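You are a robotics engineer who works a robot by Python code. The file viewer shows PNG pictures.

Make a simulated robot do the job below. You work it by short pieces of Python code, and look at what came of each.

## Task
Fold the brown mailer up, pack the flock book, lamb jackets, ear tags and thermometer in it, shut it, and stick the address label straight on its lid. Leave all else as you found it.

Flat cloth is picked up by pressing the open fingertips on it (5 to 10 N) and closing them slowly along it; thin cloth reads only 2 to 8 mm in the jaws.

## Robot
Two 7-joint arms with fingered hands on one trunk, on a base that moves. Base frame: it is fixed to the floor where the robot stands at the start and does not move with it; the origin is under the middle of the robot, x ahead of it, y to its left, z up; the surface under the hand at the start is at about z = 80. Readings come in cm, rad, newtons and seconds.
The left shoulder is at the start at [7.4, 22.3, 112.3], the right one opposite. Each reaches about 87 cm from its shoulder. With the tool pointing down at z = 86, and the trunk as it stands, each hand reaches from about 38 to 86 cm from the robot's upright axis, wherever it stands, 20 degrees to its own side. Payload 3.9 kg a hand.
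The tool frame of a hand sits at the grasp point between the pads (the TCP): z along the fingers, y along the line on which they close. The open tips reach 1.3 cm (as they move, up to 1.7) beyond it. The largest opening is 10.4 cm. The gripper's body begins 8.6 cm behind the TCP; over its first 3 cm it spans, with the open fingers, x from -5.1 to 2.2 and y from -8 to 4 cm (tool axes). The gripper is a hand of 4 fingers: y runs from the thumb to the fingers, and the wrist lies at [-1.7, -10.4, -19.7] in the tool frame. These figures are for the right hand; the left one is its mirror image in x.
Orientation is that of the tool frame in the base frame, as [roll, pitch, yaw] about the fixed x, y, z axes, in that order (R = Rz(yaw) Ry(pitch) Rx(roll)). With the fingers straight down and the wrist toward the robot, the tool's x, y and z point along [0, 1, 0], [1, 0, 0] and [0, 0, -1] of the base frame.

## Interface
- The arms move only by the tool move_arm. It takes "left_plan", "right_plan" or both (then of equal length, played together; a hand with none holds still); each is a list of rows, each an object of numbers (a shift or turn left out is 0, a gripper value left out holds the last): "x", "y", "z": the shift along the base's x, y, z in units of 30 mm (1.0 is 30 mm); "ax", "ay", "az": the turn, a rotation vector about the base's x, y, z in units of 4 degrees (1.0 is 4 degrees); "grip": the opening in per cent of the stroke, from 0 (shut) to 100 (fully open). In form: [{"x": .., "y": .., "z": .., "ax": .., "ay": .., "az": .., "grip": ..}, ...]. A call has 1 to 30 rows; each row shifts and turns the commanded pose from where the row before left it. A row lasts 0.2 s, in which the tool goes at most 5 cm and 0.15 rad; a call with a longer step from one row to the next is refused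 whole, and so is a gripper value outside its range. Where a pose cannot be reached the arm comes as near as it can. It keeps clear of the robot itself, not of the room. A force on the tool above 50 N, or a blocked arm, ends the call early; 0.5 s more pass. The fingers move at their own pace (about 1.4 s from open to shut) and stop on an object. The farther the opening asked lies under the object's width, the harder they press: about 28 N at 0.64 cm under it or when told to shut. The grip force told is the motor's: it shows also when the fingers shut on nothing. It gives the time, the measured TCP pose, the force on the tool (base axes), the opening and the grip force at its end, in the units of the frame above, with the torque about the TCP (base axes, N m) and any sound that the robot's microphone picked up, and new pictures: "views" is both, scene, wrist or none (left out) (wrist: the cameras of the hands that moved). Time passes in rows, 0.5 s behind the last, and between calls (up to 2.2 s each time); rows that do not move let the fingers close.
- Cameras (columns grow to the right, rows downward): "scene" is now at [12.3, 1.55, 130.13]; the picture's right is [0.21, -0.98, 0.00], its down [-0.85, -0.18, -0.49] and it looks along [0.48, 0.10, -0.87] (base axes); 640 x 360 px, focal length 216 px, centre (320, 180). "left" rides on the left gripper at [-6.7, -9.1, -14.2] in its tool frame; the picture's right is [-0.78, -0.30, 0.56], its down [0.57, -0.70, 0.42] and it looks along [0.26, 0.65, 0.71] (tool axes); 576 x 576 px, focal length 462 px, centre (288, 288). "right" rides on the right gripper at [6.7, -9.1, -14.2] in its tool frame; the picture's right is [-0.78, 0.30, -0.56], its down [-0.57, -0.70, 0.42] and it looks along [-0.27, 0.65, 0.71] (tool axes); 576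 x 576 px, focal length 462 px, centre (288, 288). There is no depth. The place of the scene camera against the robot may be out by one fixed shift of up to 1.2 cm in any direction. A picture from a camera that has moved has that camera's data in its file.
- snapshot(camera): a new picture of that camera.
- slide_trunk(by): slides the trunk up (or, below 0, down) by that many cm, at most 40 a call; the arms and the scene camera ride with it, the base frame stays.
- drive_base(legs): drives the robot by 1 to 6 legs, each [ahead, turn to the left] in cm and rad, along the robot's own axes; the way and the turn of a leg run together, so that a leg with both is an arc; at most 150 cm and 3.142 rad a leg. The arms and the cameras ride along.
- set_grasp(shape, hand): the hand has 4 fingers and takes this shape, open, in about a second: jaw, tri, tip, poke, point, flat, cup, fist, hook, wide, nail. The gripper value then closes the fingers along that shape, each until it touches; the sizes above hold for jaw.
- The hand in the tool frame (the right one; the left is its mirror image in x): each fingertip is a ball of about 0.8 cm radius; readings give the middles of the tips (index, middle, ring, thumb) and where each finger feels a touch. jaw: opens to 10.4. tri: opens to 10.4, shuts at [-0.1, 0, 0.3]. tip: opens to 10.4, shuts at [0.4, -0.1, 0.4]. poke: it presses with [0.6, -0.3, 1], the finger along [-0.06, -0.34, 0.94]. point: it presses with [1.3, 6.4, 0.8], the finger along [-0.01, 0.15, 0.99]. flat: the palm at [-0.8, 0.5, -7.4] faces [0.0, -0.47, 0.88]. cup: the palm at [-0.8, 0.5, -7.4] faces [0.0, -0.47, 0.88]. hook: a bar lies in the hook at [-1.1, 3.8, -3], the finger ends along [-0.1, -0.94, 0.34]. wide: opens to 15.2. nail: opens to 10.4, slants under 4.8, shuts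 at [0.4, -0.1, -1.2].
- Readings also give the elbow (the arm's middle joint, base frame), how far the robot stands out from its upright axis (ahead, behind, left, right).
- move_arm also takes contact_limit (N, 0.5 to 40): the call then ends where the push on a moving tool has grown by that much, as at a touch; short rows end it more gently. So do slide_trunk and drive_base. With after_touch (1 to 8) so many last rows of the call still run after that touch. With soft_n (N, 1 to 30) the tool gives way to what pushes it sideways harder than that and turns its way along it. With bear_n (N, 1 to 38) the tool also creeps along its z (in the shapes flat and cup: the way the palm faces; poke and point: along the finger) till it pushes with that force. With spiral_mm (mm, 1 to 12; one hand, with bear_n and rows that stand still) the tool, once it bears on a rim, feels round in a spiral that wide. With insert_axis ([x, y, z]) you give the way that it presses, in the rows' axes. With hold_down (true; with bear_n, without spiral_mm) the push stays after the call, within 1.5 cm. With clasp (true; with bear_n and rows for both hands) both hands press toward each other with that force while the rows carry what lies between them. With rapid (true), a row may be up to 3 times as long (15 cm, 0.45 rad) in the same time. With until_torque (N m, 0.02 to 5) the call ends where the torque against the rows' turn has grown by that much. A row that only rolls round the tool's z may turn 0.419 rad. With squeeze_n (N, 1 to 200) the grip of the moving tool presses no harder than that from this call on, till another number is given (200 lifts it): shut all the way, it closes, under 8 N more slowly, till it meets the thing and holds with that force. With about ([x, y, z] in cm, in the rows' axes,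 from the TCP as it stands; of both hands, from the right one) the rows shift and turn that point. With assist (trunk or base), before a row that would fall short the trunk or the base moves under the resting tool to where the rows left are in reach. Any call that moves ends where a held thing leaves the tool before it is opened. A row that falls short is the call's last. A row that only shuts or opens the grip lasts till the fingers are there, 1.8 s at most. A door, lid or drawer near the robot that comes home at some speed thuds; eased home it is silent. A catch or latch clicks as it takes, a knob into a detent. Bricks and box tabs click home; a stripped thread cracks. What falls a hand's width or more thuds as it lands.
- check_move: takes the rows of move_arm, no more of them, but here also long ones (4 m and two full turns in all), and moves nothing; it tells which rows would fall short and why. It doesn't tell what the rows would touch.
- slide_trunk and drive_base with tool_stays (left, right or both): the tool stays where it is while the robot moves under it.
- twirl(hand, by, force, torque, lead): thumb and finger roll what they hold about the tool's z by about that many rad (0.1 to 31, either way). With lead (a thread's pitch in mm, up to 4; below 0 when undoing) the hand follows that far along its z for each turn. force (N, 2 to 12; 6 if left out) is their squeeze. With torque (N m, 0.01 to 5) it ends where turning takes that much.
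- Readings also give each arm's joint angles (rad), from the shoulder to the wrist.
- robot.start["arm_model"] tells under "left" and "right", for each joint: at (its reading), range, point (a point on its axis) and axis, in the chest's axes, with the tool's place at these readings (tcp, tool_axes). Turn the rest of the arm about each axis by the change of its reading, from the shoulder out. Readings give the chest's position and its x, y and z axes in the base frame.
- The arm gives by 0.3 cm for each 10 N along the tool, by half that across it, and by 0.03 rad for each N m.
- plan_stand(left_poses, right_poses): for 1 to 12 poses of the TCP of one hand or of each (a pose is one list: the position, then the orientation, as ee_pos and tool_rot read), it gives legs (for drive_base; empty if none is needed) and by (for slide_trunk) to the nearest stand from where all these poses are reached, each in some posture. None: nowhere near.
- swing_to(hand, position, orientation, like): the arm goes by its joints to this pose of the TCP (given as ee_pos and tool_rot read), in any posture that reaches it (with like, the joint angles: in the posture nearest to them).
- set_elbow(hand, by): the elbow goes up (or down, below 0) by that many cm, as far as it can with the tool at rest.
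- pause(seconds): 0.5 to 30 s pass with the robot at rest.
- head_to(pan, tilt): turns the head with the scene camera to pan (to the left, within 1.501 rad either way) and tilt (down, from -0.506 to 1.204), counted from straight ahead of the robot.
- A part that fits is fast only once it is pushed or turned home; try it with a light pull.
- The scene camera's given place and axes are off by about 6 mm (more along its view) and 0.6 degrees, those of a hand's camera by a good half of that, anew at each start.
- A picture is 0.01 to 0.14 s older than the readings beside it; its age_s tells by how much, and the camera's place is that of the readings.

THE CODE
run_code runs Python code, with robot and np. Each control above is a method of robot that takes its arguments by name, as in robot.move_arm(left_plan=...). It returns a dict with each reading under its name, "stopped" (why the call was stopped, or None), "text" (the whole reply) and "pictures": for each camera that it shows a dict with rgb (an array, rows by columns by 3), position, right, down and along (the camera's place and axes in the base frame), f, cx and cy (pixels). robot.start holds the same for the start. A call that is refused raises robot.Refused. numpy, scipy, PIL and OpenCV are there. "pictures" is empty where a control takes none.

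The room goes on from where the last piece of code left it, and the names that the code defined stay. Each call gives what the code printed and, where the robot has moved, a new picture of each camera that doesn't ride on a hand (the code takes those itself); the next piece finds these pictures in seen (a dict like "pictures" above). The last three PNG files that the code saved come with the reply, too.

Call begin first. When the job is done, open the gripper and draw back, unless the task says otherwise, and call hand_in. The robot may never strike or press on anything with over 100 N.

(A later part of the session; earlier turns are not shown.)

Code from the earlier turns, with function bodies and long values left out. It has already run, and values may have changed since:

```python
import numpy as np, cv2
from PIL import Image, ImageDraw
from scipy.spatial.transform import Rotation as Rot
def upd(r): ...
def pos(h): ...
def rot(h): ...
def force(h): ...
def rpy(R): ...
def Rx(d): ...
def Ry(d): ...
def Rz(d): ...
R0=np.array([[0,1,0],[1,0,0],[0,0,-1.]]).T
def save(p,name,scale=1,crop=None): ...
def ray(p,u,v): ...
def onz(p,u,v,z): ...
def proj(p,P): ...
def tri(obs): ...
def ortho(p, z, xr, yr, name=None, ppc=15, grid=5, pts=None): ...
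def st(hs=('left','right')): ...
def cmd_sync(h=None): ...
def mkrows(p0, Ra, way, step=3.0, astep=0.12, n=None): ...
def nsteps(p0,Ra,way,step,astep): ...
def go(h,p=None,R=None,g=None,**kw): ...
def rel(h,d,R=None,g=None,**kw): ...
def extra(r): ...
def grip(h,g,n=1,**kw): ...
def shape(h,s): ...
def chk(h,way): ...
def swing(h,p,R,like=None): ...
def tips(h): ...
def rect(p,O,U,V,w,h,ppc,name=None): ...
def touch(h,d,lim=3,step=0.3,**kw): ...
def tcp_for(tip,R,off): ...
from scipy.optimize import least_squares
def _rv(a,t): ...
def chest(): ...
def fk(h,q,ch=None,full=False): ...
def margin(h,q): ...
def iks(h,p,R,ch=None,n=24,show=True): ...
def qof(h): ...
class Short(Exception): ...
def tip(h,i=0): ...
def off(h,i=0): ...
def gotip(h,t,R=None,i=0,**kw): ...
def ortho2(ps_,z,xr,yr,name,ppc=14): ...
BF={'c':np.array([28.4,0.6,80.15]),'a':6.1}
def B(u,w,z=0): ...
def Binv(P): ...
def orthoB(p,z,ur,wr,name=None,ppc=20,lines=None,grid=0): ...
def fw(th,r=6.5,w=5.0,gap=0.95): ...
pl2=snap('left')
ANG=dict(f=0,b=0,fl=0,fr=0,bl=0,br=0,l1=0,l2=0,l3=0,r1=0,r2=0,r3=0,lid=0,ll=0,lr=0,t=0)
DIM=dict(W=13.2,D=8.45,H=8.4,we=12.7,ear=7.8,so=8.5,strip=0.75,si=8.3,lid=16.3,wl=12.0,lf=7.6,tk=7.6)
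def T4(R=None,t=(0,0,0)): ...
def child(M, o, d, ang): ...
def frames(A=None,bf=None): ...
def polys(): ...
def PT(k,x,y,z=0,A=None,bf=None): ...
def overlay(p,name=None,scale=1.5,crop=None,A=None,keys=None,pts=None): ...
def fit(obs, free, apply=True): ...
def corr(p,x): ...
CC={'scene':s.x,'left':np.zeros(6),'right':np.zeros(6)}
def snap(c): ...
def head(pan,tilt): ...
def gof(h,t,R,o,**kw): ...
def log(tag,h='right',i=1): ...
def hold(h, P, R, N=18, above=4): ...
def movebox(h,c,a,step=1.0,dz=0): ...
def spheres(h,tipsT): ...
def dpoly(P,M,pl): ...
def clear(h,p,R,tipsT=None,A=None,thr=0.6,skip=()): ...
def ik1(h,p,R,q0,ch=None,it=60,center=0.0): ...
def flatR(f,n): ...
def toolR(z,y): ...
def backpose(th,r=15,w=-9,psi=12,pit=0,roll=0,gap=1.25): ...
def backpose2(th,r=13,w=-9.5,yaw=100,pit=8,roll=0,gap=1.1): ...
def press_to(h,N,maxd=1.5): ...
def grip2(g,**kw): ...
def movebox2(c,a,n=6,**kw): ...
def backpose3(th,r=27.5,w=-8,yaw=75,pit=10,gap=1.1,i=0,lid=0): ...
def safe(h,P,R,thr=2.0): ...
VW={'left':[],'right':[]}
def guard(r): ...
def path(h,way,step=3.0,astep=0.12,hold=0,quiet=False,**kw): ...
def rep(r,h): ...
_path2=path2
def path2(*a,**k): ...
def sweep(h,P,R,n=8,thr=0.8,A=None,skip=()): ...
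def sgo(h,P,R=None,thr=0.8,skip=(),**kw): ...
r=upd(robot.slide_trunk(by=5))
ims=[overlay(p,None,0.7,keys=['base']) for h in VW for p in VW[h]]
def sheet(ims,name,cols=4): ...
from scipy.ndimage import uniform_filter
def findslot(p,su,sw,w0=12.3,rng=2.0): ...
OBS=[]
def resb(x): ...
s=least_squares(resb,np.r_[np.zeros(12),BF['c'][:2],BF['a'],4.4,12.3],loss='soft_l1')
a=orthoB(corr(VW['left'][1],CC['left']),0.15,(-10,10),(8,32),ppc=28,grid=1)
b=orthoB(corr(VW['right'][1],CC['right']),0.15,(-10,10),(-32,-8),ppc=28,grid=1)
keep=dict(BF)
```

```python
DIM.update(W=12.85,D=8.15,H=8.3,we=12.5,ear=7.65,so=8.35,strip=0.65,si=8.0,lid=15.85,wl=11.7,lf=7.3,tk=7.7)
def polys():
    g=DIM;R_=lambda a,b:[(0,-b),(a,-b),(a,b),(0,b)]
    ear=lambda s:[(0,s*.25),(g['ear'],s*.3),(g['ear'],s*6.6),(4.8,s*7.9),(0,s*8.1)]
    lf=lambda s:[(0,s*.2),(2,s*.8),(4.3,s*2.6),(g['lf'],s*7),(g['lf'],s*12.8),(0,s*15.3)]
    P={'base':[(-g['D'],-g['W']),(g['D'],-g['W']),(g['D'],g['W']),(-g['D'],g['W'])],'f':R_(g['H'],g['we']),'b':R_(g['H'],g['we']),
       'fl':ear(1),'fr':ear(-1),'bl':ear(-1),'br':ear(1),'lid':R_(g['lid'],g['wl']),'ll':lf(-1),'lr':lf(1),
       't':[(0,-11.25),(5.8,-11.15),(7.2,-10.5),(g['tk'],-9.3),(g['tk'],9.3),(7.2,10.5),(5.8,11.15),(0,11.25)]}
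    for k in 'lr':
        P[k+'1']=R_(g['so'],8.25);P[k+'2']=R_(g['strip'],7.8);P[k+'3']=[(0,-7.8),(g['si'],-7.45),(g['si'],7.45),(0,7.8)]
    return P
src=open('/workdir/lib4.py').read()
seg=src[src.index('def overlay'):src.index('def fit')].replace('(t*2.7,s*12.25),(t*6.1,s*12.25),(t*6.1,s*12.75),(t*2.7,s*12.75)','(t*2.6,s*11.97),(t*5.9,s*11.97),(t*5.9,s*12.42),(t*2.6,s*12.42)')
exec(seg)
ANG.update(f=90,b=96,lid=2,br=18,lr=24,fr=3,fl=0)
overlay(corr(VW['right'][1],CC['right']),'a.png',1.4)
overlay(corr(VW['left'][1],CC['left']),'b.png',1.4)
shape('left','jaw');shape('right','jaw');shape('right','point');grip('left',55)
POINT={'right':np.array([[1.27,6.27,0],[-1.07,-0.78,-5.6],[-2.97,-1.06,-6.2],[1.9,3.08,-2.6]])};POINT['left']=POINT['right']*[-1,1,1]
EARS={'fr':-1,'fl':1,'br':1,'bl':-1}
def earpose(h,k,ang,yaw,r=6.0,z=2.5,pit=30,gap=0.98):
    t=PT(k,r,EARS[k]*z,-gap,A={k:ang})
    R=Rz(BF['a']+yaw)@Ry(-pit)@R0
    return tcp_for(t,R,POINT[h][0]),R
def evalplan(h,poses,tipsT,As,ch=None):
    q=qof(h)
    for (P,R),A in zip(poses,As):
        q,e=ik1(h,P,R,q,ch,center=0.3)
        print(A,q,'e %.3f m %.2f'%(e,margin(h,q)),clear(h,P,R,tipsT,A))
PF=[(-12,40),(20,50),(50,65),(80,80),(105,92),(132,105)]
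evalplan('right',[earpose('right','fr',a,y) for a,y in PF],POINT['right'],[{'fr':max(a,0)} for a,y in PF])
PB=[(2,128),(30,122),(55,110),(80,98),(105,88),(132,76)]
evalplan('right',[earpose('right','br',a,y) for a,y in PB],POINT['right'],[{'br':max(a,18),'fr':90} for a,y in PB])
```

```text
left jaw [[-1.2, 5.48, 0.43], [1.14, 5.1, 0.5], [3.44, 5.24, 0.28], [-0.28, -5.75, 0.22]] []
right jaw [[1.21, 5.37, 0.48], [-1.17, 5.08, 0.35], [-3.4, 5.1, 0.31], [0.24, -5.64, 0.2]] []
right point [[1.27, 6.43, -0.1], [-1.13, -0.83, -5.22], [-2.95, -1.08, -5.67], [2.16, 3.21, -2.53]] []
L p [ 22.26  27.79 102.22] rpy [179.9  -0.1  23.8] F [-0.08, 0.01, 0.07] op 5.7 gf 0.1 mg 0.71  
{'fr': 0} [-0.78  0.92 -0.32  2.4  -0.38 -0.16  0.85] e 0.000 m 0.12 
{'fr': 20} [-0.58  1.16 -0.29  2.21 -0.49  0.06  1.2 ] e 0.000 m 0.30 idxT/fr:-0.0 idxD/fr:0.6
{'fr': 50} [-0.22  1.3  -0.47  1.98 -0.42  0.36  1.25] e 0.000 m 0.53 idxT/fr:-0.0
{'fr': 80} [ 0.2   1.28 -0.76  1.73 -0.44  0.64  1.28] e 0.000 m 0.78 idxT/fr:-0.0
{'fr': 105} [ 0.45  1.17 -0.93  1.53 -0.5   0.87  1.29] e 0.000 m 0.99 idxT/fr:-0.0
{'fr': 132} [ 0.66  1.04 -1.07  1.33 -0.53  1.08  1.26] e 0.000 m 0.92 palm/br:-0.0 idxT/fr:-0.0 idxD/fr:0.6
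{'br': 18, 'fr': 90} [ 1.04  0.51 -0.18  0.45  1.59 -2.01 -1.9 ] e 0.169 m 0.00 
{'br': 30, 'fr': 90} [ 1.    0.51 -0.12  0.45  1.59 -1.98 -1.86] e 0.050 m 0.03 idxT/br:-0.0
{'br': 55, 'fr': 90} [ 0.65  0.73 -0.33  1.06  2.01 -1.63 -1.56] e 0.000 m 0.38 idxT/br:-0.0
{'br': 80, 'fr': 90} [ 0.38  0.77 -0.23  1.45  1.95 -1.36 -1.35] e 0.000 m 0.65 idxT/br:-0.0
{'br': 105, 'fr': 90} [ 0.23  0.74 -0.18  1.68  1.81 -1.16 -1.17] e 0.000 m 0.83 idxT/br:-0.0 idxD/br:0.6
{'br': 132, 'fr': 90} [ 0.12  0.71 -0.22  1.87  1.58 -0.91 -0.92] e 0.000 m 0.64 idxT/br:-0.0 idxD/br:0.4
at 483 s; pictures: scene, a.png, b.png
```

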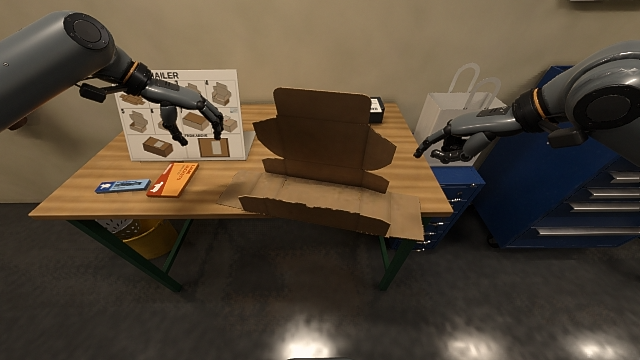

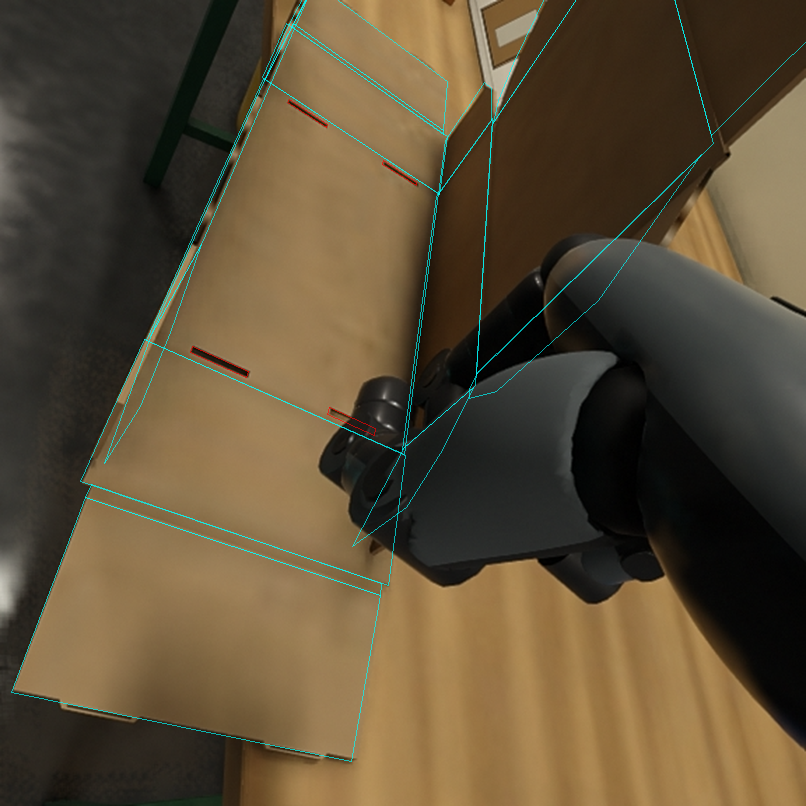

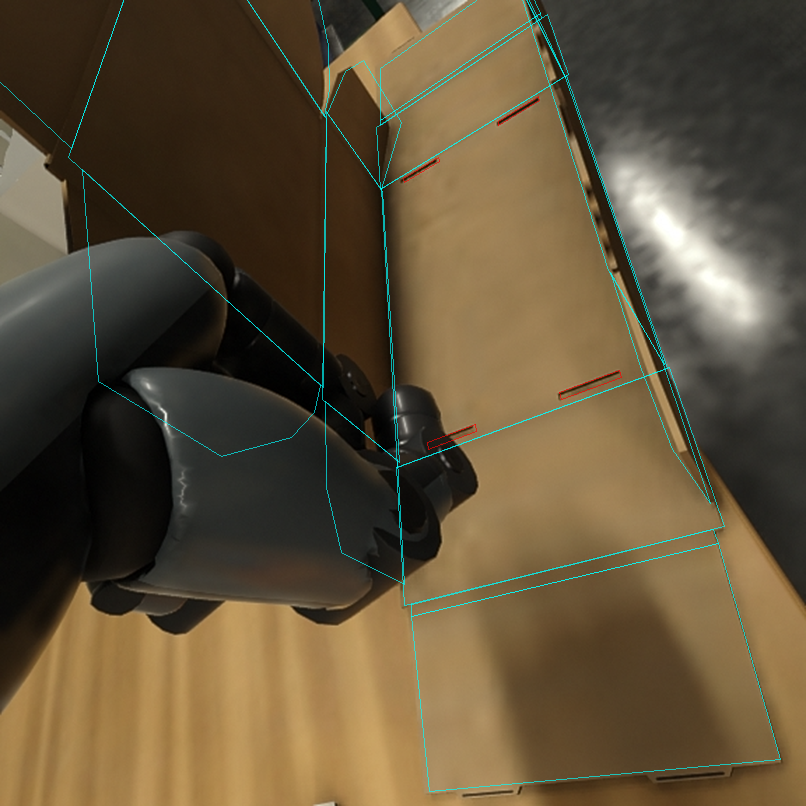

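```python
ANG.update(f=87,fr=-2,br=15)
Rl=Rz(BF['a']-75)@R0
sgo('left',B(-2,8,20),Rl); sgo('left',B(-1.2,4.5,12),Rl); sgo('left',B(-1.2,4.5,2.4),Rl,thr=0.5)
r=upd(robot.drive_base(legs=[[3,0]],tool_stays='both')); print(r['robot x, y, heading'])
touch('left',[0,0,-2],4); press_to('left',16,2.0)
PB=[(-2,116),(30,114),(55,106),(80,98),(105,88),(130,76)]
evalplan('right',[earpose('right','br',a,y) for a,y in PB],POINT['right'],[{'br':max(a,15)} for a,y in PB])
P,R=earpose('right','br',-2,116)
sgo('right',P+Rz(BF['a'])@np.array([0,-7,8]),R); sgo('right',P+Rz(BF['a'])@np.array([0,-5,0]),R); sgo('right',P,R,thr=0.3,contact_limit=3)
overlay(snap('scene'),'c.png',3,(160,20,560,300))
overlay(snap('right'),'b.png',1.3)
```

```text
L p [ 20.45   8.85 100.35] rpy [-179.8   -0.1    2.1] F [-0.4, 0.0, -0.1] op 5.71 gf 0.0 mg 0.67  
L p [20.13  4.85 91.86] rpy [-179.7    0.     2.1] F [-0.3, 0.2, 0.6] op 5.71 gf 0.0 mg 0.69  
L p [20.16  4.95 82.53] rpy [179.7   0.2   2. ] F [0.5, -0.2, 0.6] op 5.71 gf 0.2 mg 0.76  
[-32.13, -0.37, 0.009]
L p [20.3   5.03 81.56] rpy [179.9   0.1   2.6] F [-0.3, 0.2, 1.0] op 5.68 gf 0.0 mg 0.63 ---T contact stop in row 6 
L p [20.24  4.97 81.65] rpy [179.7  -0.2   2.8] F [-1.66, 0.91, 16.18] op 5.71 gf 0.0 mg 0.64 im-T 
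{'br': 15} [ 1.03  0.54 -0.16  0.36  1.64 -1.92 -1.87] e 0.005 m 0.09 
{'br': 30} [ 0.71  0.77 -0.42  0.98  2.08 -1.7  -1.64] e 0.000 m 0.31 idxT/br:-0.0
{'br': 55} [ 0.47  0.84 -0.31  1.34  2.07 -1.5  -1.47] e 0.000 m 0.51 idxT/br:-0.0
{'br': 80} [ 0.28  0.81 -0.2   1.59  1.97 -1.33 -1.32] e 0.000 m 0.68 idxT/br:-0.0
{'br': 105} [ 0.14  0.77 -0.16  1.8   1.82 -1.13 -1.14] e 0.000 m 0.71 idxT/br:-0.0 idxD/br:0.6
{'br': 130} [ 0.03  0.75 -0.19  1.98  1.58 -0.89 -0.9 ] e 0.000 m 0.53 idxT/br:-0.0 idxD/br:0.4
R p [ 26.09 -31.45  87.59] rpy [ 150.     0.1 -166.7] F [0.6, 0.5, -0.1] op 9.6 gf 0.1 mg -0.01  
R p [ 26.38 -30.44  82.85] rpy [ 150.2    0.  -166.9] F [-0.7, 0.4, 0.4] op 9.6 gf 0.0 mg 0.00  right hand out of reach, approached as far as the arm can: row 2 (row 2: joint 6 at its end (1 is at the shoulder); short by 0.6 cm and 0.0 rad)
!! ['left_touch: [[-1.54, 3.79, 1.24], [1.04, 3.62, 1.25], -, [-0.35, -4.22, 1.34]]', 'right hand out of reach, approached as far as the arm can: row 2 (row 2: joint 6 at its end (1 is at the shoulder); short by 0.6 cm and 0.0 rad)', "right joints allow a turn about the tool's z of: [4.538, 0.0]"]
Traceback (most recent call last):
  File "code69", line 10, in <module>
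    sgo('right',P+Rz(BF['a'])@np.array([0,-7,8]),R); sgo('right',P+Rz(BF['a'])@np.array([0,-5,0]),R); sgo('right',P,R,thr=0.3,contact_limit=3)
                                                     ~~~^^^^^^^^^^^^^^^^^^^^^^^^^^^^^^^^^^^^^^^^^^^^
  File "code65", line 33, in sgo
    return go(h,P,R,**kw)
  File "code65", line 13, in path
    guard(r)
    ~~~~~^^^
  File "code65", line 5, in guard
    print('!!',extra(r)); raise Short('short')
                          ^^^^^^^^^^^^^^^^^^^^
Short: short
at 497 s; pictures: scene
```

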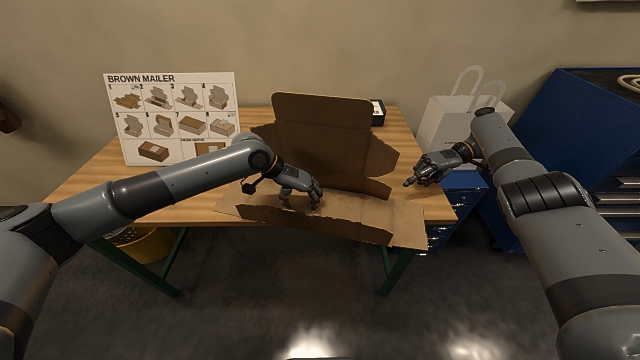

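```python
PB=[(-2,102),(30,104),(55,102),(80,96),(105,88),(130,76)]
evalplan('right',[earpose('right','br',a,y) for a,y in PB],POINT['right'],[{'br':max(a,15)} for a,y in PB])
P,R=earpose('right','br',-2,102)
sgo('right',P+Rz(BF['a'])@np.array([0,-4,1]),R); sgo('right',P,R,thr=0.3,contact_limit=3)
def dofold(h,k,plan,**kw):
    for a,y in plan:
        P,R=earpose(h,k,a,y,**kw); go(h,P,R,step=0.8,astep=0.06,hold=3,quiet=True); log(a,h,i=0)
dofold('right','br',PB[1:])
ANG['br']=130
overlay(snap('left'),'a.png',1.3)
dofold('right','br',[(105,88),(85,94),(65,100)])
ANG['br']=90
overlay(snap('scene'),'c.png',3,(160,20,560,300))
pl=snap('left');overlay(pl,'b.png',1.3)
```

```text
{'br': 15} [ 0.61  0.77 -0.27  1.07  2.   -1.57 -1.51] e 0.000 m 0.44 
{'br': 30} [ 0.51  0.82 -0.28  1.24  2.05 -1.53 -1.48] e 0.000 m 0.48 idxT/br:-0.0
{'br': 55} [ 0.39  0.83 -0.23  1.42  2.03 -1.45 -1.41] e 0.000 m 0.56 idxT/br:-0.0
{'br': 80} [ 0.24  0.8  -0.17  1.63  1.94 -1.31 -1.29] e 0.000 m 0.70 idxT/br:-0.0
{'br': 105} [ 0.13  0.76 -0.15  1.8   1.8  -1.14 -1.14] e 0.000 m 0.71 idxT/br:-0.0 idxD/br:0.6
{'br': 130} [ 0.02  0.73 -0.19  1.98  1.57 -0.9  -0.9 ] e 0.000 m 0.53 idxT/br:-0.0 idxD/br:0.4
R p [ 25.53 -29.08  80.52] rpy [150.    0.1 179.3] F [0.3, -0.6, 0.7] op 9.6 gf 0.0 mg 0.41  
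R p [ 26.71 -25.28  79.76] rpy [150.    0.1 179.4] F [-0.2, -0.3, -0.3] op 9.6 gf 0.0 mg 0.48  
30 [  5.67 -18.06   2.05] [1.0, -0.45, 0.09] [-1.53, 2.36, 16.03] [1, 0, 0, 0] None []
55 [  3.45 -16.92   2.18] [0.65, -0.86, -0.38] [-1.84, 1.72, 16.47] [1, 0, 0, 0] None []
80 [  2.15 -14.51   1.87] [0.13, -0.87, 0.15] [-1.15, 1.73, 16.04] [1, 0, 0, 0] None []
105 [  1.78 -11.95   1.62] [-0.11, -0.92, 0.07] [-0.81, 2.02, 15.92] [1, 0, 0, 0] None []
130 [ 2.88 -9.42  1.87] [-0.28, -0.88, -0.05] [-0.83, 0.75, 15.45] [1, 0, 0, 0] None []
105 [  1.87 -11.71   2.01] [-0.02, 0.1, 0.01] [-0.79, 0.86, 14.88] [1, 0, 0, 0] None []
85 [  2.   -14.06   1.95] [0.04, 0.02, -0.02] [-0.29, 0.63, 15.57] [] None []
65 [  2.92 -15.72   1.98] [0.06, 0.03, 0.18] [-0.76, 0.46, 15.01] [] None []
at 513 s; pictures: scene, a.png, c.png, b.png
```

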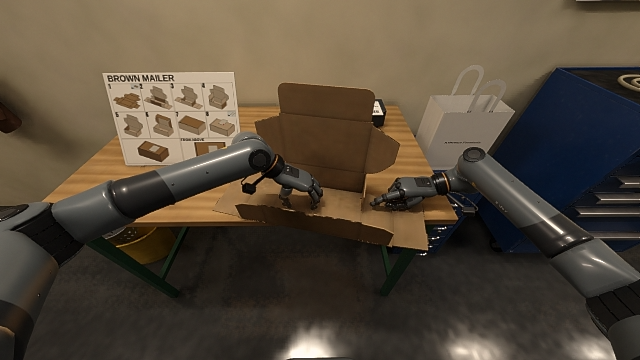

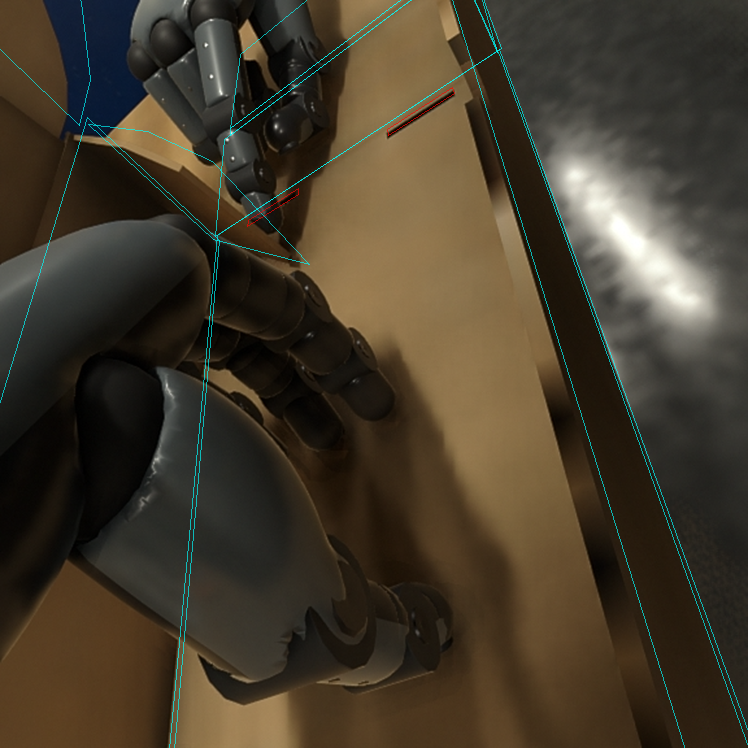

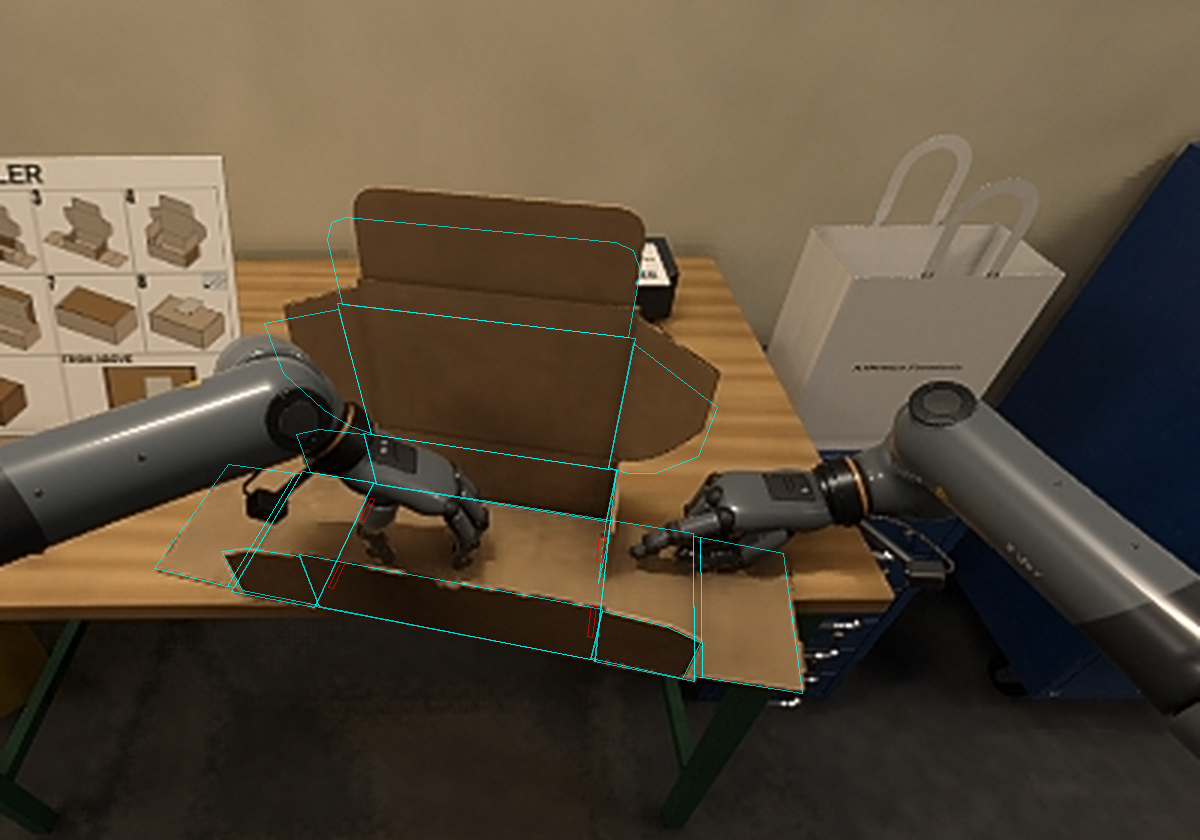

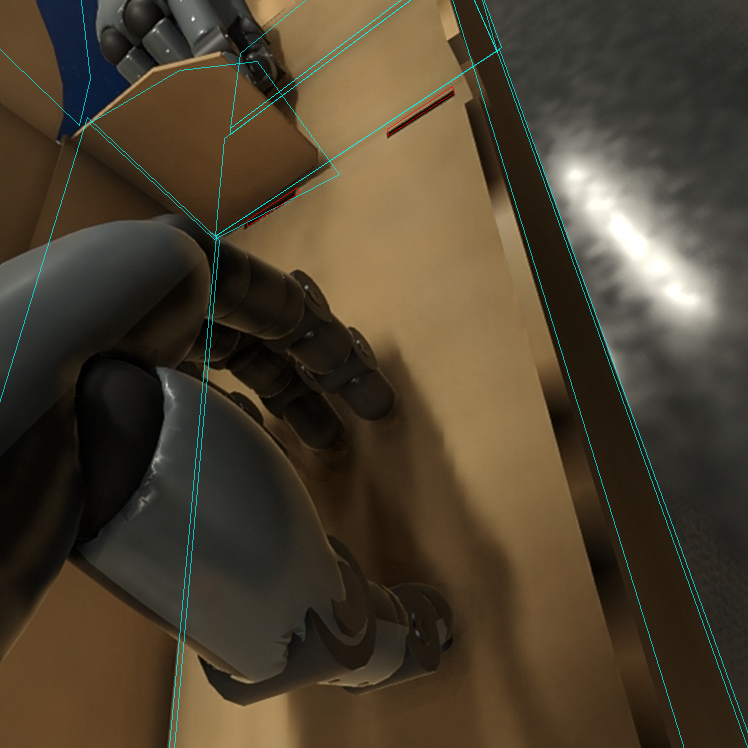

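```python
ANG.update(br=88,b=90.5)
PF=[(-14,62),(20,62),(50,70),(80,82),(105,92),(133,100)]
evalplan('right',[earpose('right','fr',a,y) for a,y in PF],POINT['right'],[{'fr':max(a,-2)} for a,y in PF])
P,R=earpose('right','fr',-14,62)
Rb=Rz(BF['a'])
sgo('right',pos('right')+Rb@np.array([0,-9,2]),thr=0.2)
sgo('right',P+Rb@np.array([0,-7,2]),R,thr=0.3)
sgo('right',P,R,thr=0.3,contact_limit=3)
dofold('right','fr',PF[1:])
ANG['fr']=133
overlay(snap('left'),'a.png',1.3)
dofold('right','fr',[(105,92),(85,84),(62,75)])
ANG['fr']=90
overlay(snap('scene'),'c.png',3,(160,20,560,300))
pl=snap('left');overlay(pl,'b.png',1.3)
```

```text
{'fr': -2} [-0.8   1.32  0.1   2.48  2.04 -0.21 -1.14] e 0.000 m 0.04 
{'fr': 20} [-0.66  1.27  0.04  2.4   1.91 -0.3  -1.  ] e 0.000 m 0.11 idxT/fr:-0.0 idxD/fr:0.3
{'fr': 50} [-0.4   1.06 -0.01  2.25  1.85 -0.64 -1.  ] e 0.000 m 0.26 idxT/fr:-0.0 idxD/fr:0.5
{'fr': 80} [-0.13  0.9  -0.07  2.06  1.84 -0.97 -1.07] e 0.000 m 0.45 idxT/fr:-0.0
{'fr': 105} [ 0.06  0.81 -0.14  1.92  1.85 -1.16 -1.14] e 0.000 m 0.60 idxT/fr:-0.0
{'fr': 133} [ 0.19  0.77 -0.23  1.84  1.87 -1.24 -1.18] e 0.000 m 0.68 midP/br:-0.2 ringP/br:-0.1 idxT/fr:-0.0 ringK/br:0.6
R p [ 18.93 -29.96  80.92] rpy [150.2   0.4 177.4] F [0.8, 0.0, 0.1] op 9.6 gf 0.0 mg 0.56  
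R p [  1.91 -26.82  81.62] rpy [149.7  -0.1 139.2] F [0.1, 0.6, 0.0] op 9.6 gf 0.2 mg 0.12  
R p [  3.41 -20.11  79.38] rpy [150.3  -0.1 139.3] F [0.2, 0.3, 0.2] op 9.6 gf 0.2 mg 0.05  
20 [ -7.04 -18.33   2.28] [-1.41, 0.05, -0.04] [-0.12, 0.45, 14.77] [1, 0, 0, 0] None []
50 [ -4.24 -16.95   3.  ] [-1.14, -0.36, -0.26] [-0.21, 0.43, 15.23] [1, 0, 0, 0] None []
80 [ -2.54 -14.36   2.7 ] [-0.25, -0.84, 0.03] [-0.75, 0.36, 15.57] [1, 0, 0, 0] None []
105 [ -2.35 -11.94   2.96] [-0.14, -0.88, -0.21] [-0.2, 0.41, 15.15] [1, 0, 0, 0] None []
133 [-3.23 -9.29  2.82] [0.42, -0.94, 0.0] [-0.3, 0.36, 15.53] [1, 0, 0, 0] None []
105 [ -2.41 -11.9    2.84] [-0.11, -0.29, 0.08] [-0.3, 0.26, 15.09] [1, 0, 0, 0] None []
85 [ -2.34 -13.92   2.85] [0.12, -0.17, -0.03] [-0.52, 0.45, 14.95] [] None []
62 [ -3.42 -16.31   2.88] [-0.64, 0.02, 0.21] [-0.33, 0.4, 15.26] [] None []
at 533 s; pictures: scene, a.png, c.png, b.png
```

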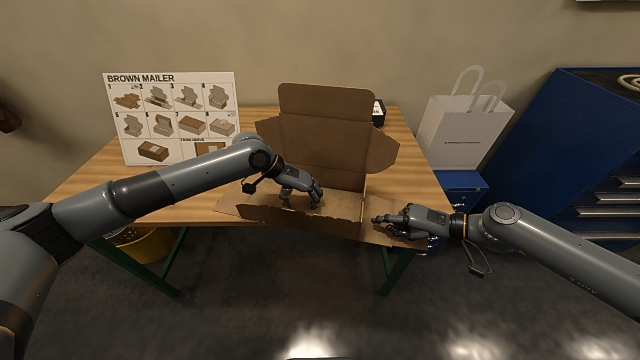

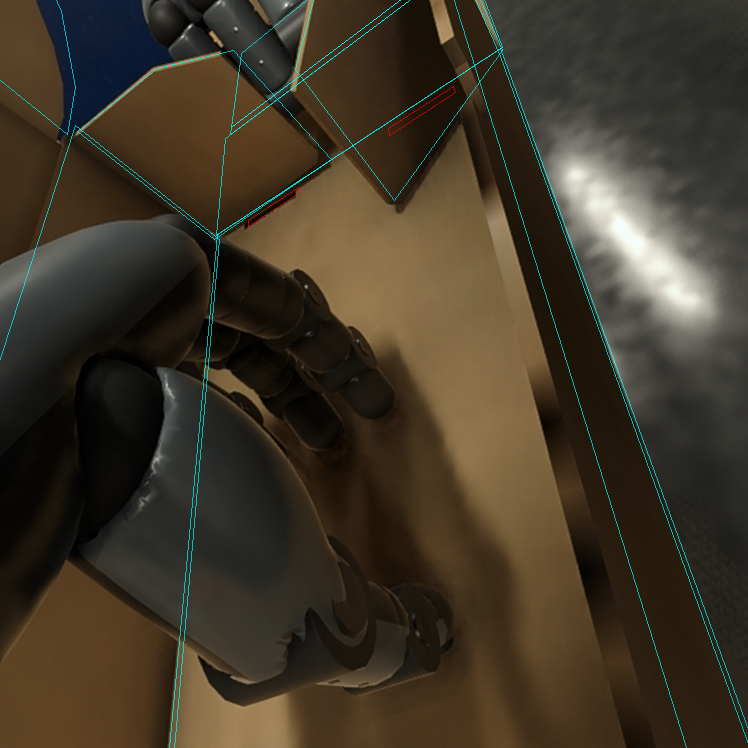

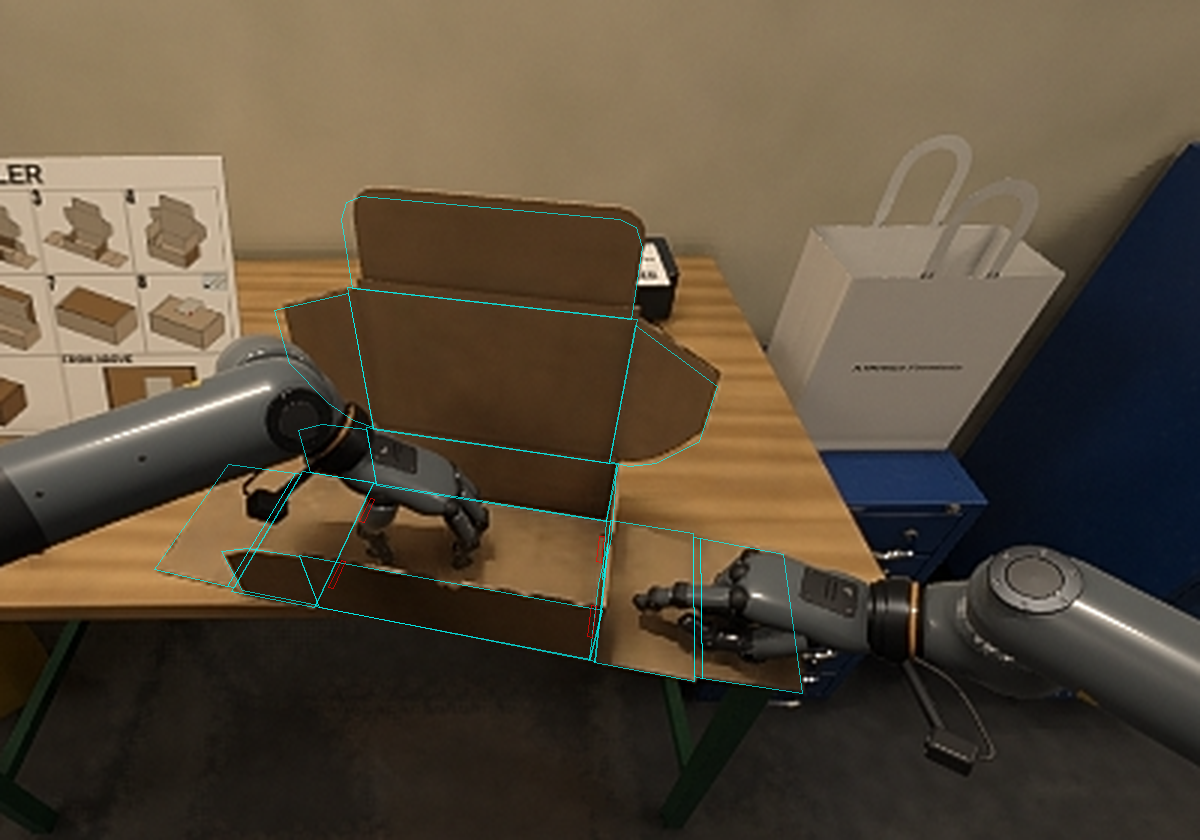

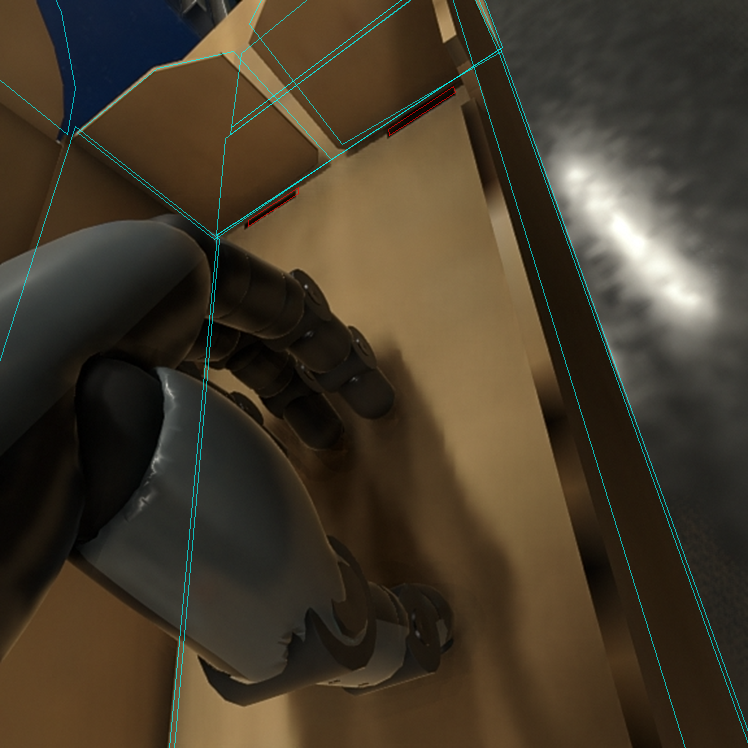

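```python
ANG.update(fr=90,f=90,lid=0)
Rb=Rz(BF['a'])
sgo('right',pos('right')+Rb@np.array([0,-8,3]),thr=0.2)
sgo('right',B(0,-33,26),Rz(BF['a']+75)@Ry(-20)@R0)
shape('right','jaw');grip('right',38)
r=upd(robot.pause(seconds=0.5));JT=np.array(r['right_fingertips']);print(JT)
def align(a1,b1,a2,b2):
    def fr(a,b):
        a=a/np.linalg.norm(a);b=b-a*(a@b);b/=np.linalg.norm(b);return np.stack([a,b,np.cross(a,b)],1)
    return fr(np.array(a2,float),np.array(b2,float))@fr(np.array(a1,float),np.array(b1,float)).T
def spanner(phi,g=1.0,up=0):
    I=PT('lr',1.3,12.3+up,-g,A={'lr':phi});T=PT('lr',6.0,10.2+up,g,A={'lr':phi})
    R=align(JT[0]-JT[3],[0,0,1],I-T,[0,0,-1])
    return (I+T)/2-R@(JT[0]+JT[3])/2,R
evalplan('right',[spanner(24,1.8,5),spanner(24,1.8),spanner(24),spanner(0),spanner(-35)],JT,[{'lr':24}]*3+[{'lr':0},{'lr':-35}])
pr=snap('right');overlay(pr,'b.png',1.3)
```

```text
R p [ 10.44 -28.29  82.57] rpy [150.   -0.2 152.2] F [-0.3, 0.3, 1.5] op 9.58 gf 0.0 mg 0.43  
R p [ 13.38 -31.72 106.33] rpy [160.3  -0.2 152.1] F [0.1, 0.3, 0.3] op 9.58 gf 0.1 mg 0.39  
right jaw [[1.18, 5.75, 0.3], [-1.18, 5.05, 0.46], [-3.36, 5.2, 0.26], [0.27, -5.64, 0.32]] ['left_touch: [[-1.44, 3.59, 1.19], [0.99, 3.56, 1.21], -, [-0.41, -3.97, 1.14]]']
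R p [ 13.36 -31.69 106.18] rpy [160.3  -0.1 151.9] F [-0.04, -0.1, 0.07] op 3.7 gf 0.0 mg 0.39  
[[ 0.92  2.7   0.38]
 [-1.09  2.77  0.43]
 [-3.17  2.85  0.01]
 [-0.03 -2.91  0.27]]
{'lr': 24} [-0.59  2.26  0.63  2.34  0.76 -0.66  1.69] e 0.000 m 0.17 
{'lr': 24} [-0.7   2.32  0.56  2.32  0.47 -0.62  1.93] e 0.000 m 0.20 thT/lr:0.6
{'lr': 24} [-0.7   2.25  0.46  2.21  0.11 -0.27  2.02] e 0.000 m 0.31 thT/lr:-0.0 idxT/lr:0.0 idxD/lr:0.3 idxD/lid:0.4
{'lr': 0} [-0.79  2.32  0.5   2.01  0.72  0.26  1.22] e 0.000 m 0.24 thT/lr:-0.0 idxT/lr:0.0 idxD/lr:0.3 idxD/lid:0.4
{'lr': -35} [-1.15  2.57  0.72  1.42  0.37  1.03  1.28] e 0.063 m 0.00 thT/lr:-0.0 idxT/lr:0.0 idxD/lr:0.3 idxD/lid:0.4 idxP/t:0.5
at 539 s; pictures: scene, b.png
```

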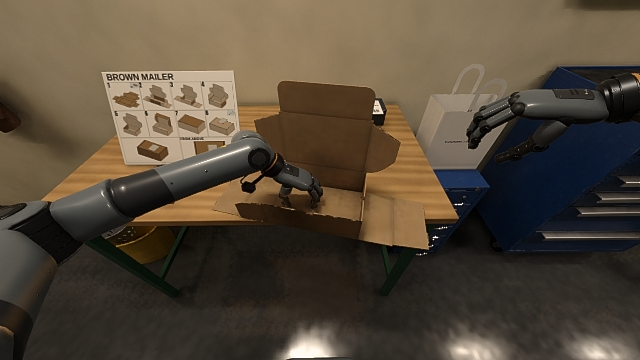

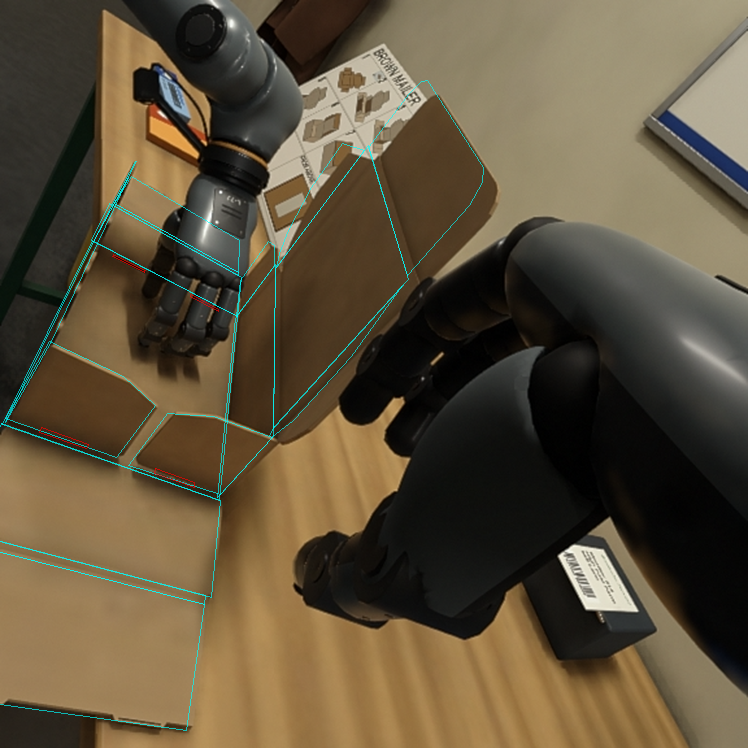

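```python
ANG.update(b=88.7,lid=-1.3)
r=upd(robot.slide_trunk(by=6,tool_stays='both')); r=upd(robot.pause(seconds=0.5)); rep(r,'left')
press_to('left',15,1.0)
chk('right',[spanner(24,1.8,6),spanner(24,1.8),spanner(24),spanner(0),spanner(-20),spanner(-35)])
P,R=spanner(24,1.8,6);sgo('right',P,R,thr=0.3)
P,R=spanner(24,1.8);sgo('right',P,R,thr=0.2,contact_limit=2,step=1.0)
overlay(snap('right'),'b.png',1.3)
overlay(snap('scene'),'c.png',3,(160,20,560,300))
```

```text
L p [20.31  4.92 81.57] rpy [179.7  -0.3   2.6] F [0.07, 1.62, 15.93] op 5.33 gf 1.1 mg 0.73 im-T 
L p [20.31  4.92 81.57] rpy [179.7  -0.3   2.6] F [0.07, 1.62, 15.93] op 5.33 gf 1.1 mg 0.73 im-T 
every row is in reach
right fingertips at the last pose, as now bent (base frame): [[28.1, -13.8, 100.7], [30.1, -14.1, 100.6], [32.1, -14.7, 100.8], [27.9, -19.1, 98.5]]
R p [ 24.89 -16.75 106.15] rpy [161.6  -3.2  96.4] F [0.3, -0.6, -0.1] op 3.86 gf 0.1 mg 0.25  
R p [ 24.21 -16.29 100.04] rpy [161.8  -2.9  96.4] F [0.4, -0.7, -0.3] op 3.86 gf 0.0 mg 0.13
at 547 s; pictures: scene, b.png, c.png
```

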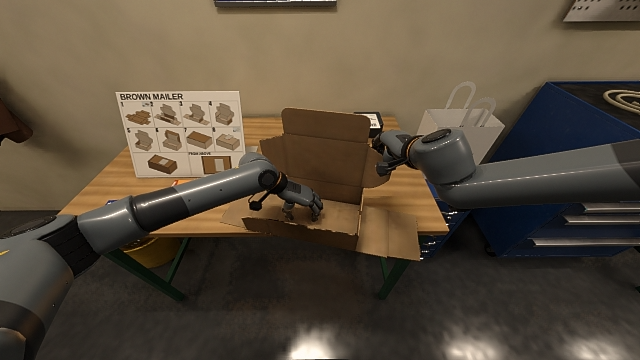

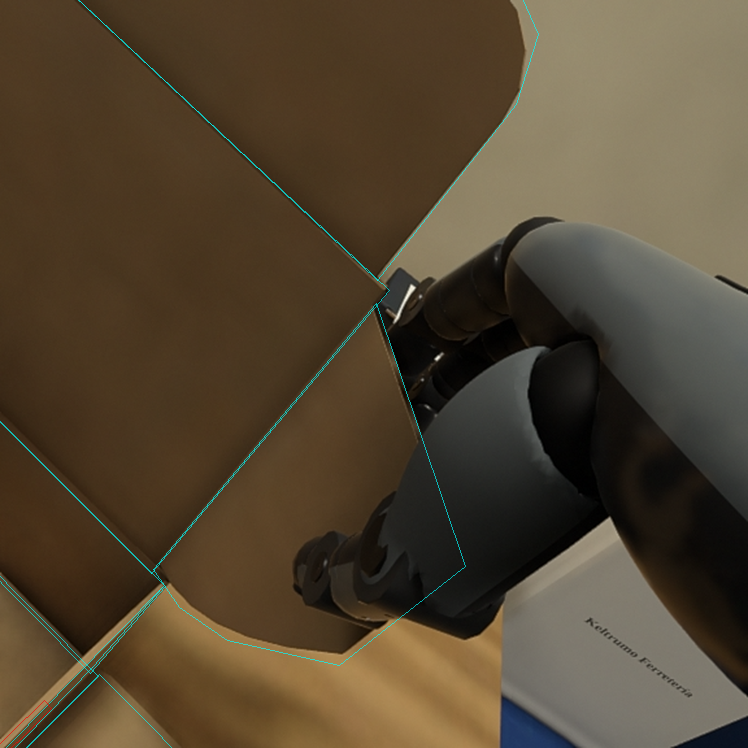

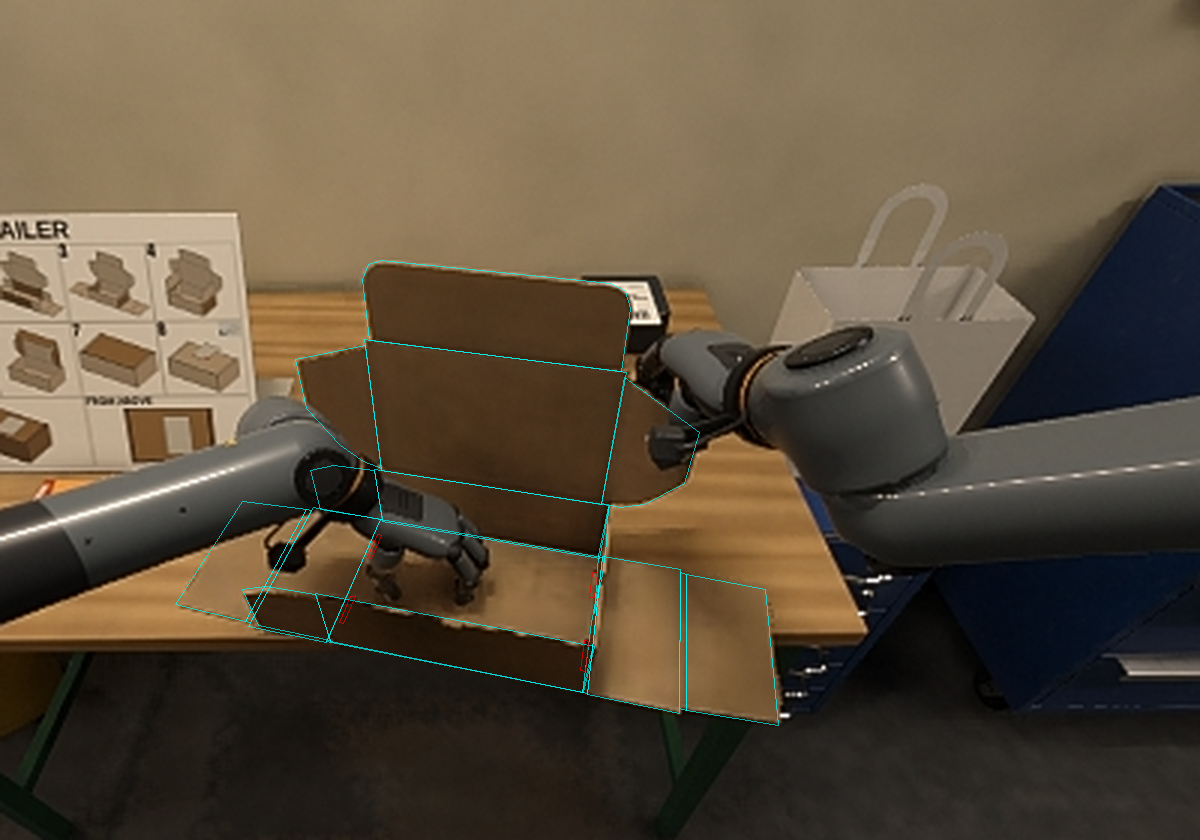

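```python
for ph in (20,5,-10,-22,-32):
    P,R=spanner(ph);go('right',P,R,step=0.8,astep=0.06,hold=3,quiet=True);log(ph,'right',i=3)
ANG['lr']=-32
overlay(snap('right'),'a.png',1.3)
for ph,g in ((-15,1.1),(0,1.3),(0,2.0)):
    P,R=spanner(ph,g);go('right',P,R,step=0.8,astep=0.06,hold=3,quiet=True);log(ph,'right',i=3)
rel('right',[0,-1,7],step=1.5)
ANG['lr']=0
go('right',B(4,-33,27),Rz(BF['a']+80)@Ry(-20)@R0)
pr=snap('right');overlay(pr,'b.png',1.3)
overlay(snap('scene'),'c.png',3,(160,20,560,300))
```

```text
20 [  5.64 -17.08  18.66] [-0.48, 0.28, 0.23] [-0.71, 0.95, 15.99] [] None []
!! ['left_touch: [[-1.41, 3.61, 1.2], [1.01, 3.47, 1.26], -, [-0.37, -4.0, 1.23]]', 'right_touch: [-, -, -, [-0.57, -2.57, 0.46]]', 'right hand out of reach, approached as far as the arm can: row 3 (row 3: joint 1 at its end (1 is at the shoulder); short by 0.4 cm and 0.087 rad)', "right joints allow a turn about the tool's z of: [1.396, 0.0]"]
Traceback (most recent call last):
  File "code74", line 3, in <module>
    P,R=spanner(ph);go('right',P,R,step=0.8,astep=0.06,hold=3,quiet=True);log(ph,'right',i=3)
                    ~~^^^^^^^^^^^^^^^^^^^^^^^^^^^^^^^^^^^^^^^^^^^^^^^^^^^
  File "code65", line 13, in path
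    guard(r)
    ~~~~~^^^
  File "code65", line 5, in guard
    print('!!',extra(r)); raise Short('short')
                          ^^^^^^^^^^^^^^^^^^^^
Short: short
at 549 s; pictures: scene
```

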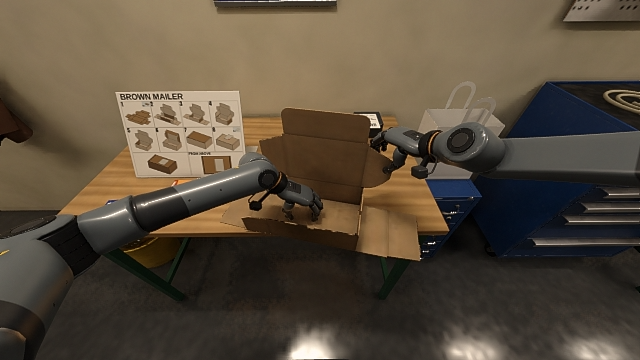

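```python
st('right'); iks('right',pos('right'),rot('right')); print()
P,R=spanner(-32); iks('right',P,R)
r=upd(robot.set_elbow(hand='right',by=-12)); st('right'); print(extra(r))
chk('right',[spanner(0),spanner(-20),spanner(-35)])
```

```text
right p [ 24.97 -16.72 100.17] rpy [158.8  -2.5 118.7] F [0.4, -0.1, -0.4] open 3.87 gf 0.1 q [-1.18  2.3   0.81  1.92 -0.58 -0.07  2.53] elb [-12.91 -45.26 130.26]
t 549.3 stopped None
r [ 1.51  1.61 -1.67  1.98 -1.77  0.25 -2.68] m 0.32 elb [-12.7  -47.85 127.07] wr [ 11.3  -26.83 114.63]
r [ 1.42  1.63 -1.79  2.22  0.23 -0.29  1.51] m 0.29 elb [-13.62 -48.51 125.84] wr [ 11.3  -26.83 114.63]
r [ 0.23  0.86 -0.25  2.26  0.75 -1.03  0.35] m 0.26 elb [-16.09 -43.25 100.02] wr [ 11.31 -26.83 114.63]
r [ 0.57  1.48 -0.79  2.27  0.68 -0.54  0.9 ] m 0.24 elb [-15.18 -49.77 116.7 ] wr [ 11.31 -26.83 114.63]
r [ 0.25  0.3   0.23  1.99 -2.36  1.36  2.78] m 0.22 elb [-14.57 -30.97  92.36] wr [ 11.3  -26.83 114.63]
r [ 0.99  1.58 -1.09  1.98 -1.77  0.38 -2.79] m 0.22 elb [-13.54 -49.08 122.39] wr [ 11.3  -26.83 114.63]
r [ 2.34 -0.35  2.57  2.01 -0.76 -1.35 -1.81] m 0.00 elb [ -4.91  -1.32 131.06] wr [ 11.3  -26.83 114.63]
r [-1.15  2.31  0.81  1.89 -0.82 -0.03  2.78] m 0.00 elb [-13.29 -44.91 130.46] wr [ 11.3  -26.83 114.63]

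r [ 1.06  1.24 -1.26  1.35 -0.42  0.98  1.66] m 1.03 elb [ -5.96 -45.11 117.31] wr [ 26.62 -34.23 113.61]
r [ 0.69  0.91 -0.47  1.24 -1.09  1.27  1.94] m 0.74 elb [ -6.11 -41.84 106.77] wr [ 26.62 -34.23 113.61]
r [ 0.65  0.89 -0.28  1.61  1.89 -1.28 -0.82] m 0.73 elb [ -6.92 -42.14 106.11] wr [ 26.62 -34.23 113.61]
r [ 1.97  1.06 -2.36  1.34 -2.72 -0.98 -1.76] m 0.14 elb [ -1.94 -37.   132.84] wr [ 26.62 -34.23 113.61]
r [ 1.93 -0.02  2.35  1.25 -1.01 -1.87 -2.01] m 0.13 elb [  3.65 -12.12 126.3 ] wr [ 26.62 -34.23 113.61]
r [ 1.99 -0.01  2.57  1.61  1.94  1.85  0.74] m 0.00 elb [  3.25 -11.78 127.48] wr [ 26.62 -34.23 113.61]
right p [ 24.93 -16.71 100.15] rpy [158.8  -2.5 118.7] F [0.5, 0.3, 0.0] open 3.97 gf 0.0 q [-1.18  2.29  0.81  1.92 -0.58 -0.07  2.53] elb [-13.32 -44.97 130.09]
t 550.0 stopped None
['left_touch: [[-1.38, 3.6, 1.23], [0.99, 3.43, 1.25], -, [-0.35, -4.05, 1.22]]', 'right_touch: [[1.74, 3.38, -2.22], -, -, [-0.7, -2.4, 0.4]]', 'right hand out of reach, approached as far as the arm can: row 1']
right hand would fall short: row 1, 2, 3 (row 1: joint 1 at its end (1 is at the shoulder); short by 1.2 cm and 0.279 rad; another posture of the arm reaches the last pose; with assist the robot looks for a place from which the rows are in reach)
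right fingertips at the last pose, as now bent (base frame): [[28.1, -13.8, 100.7], [30.1, -14.1, 100.6], [32.2, -14.6, 100.8], [27.9, -18.9, 98.5]]
at 550 s; pictures: scene
```

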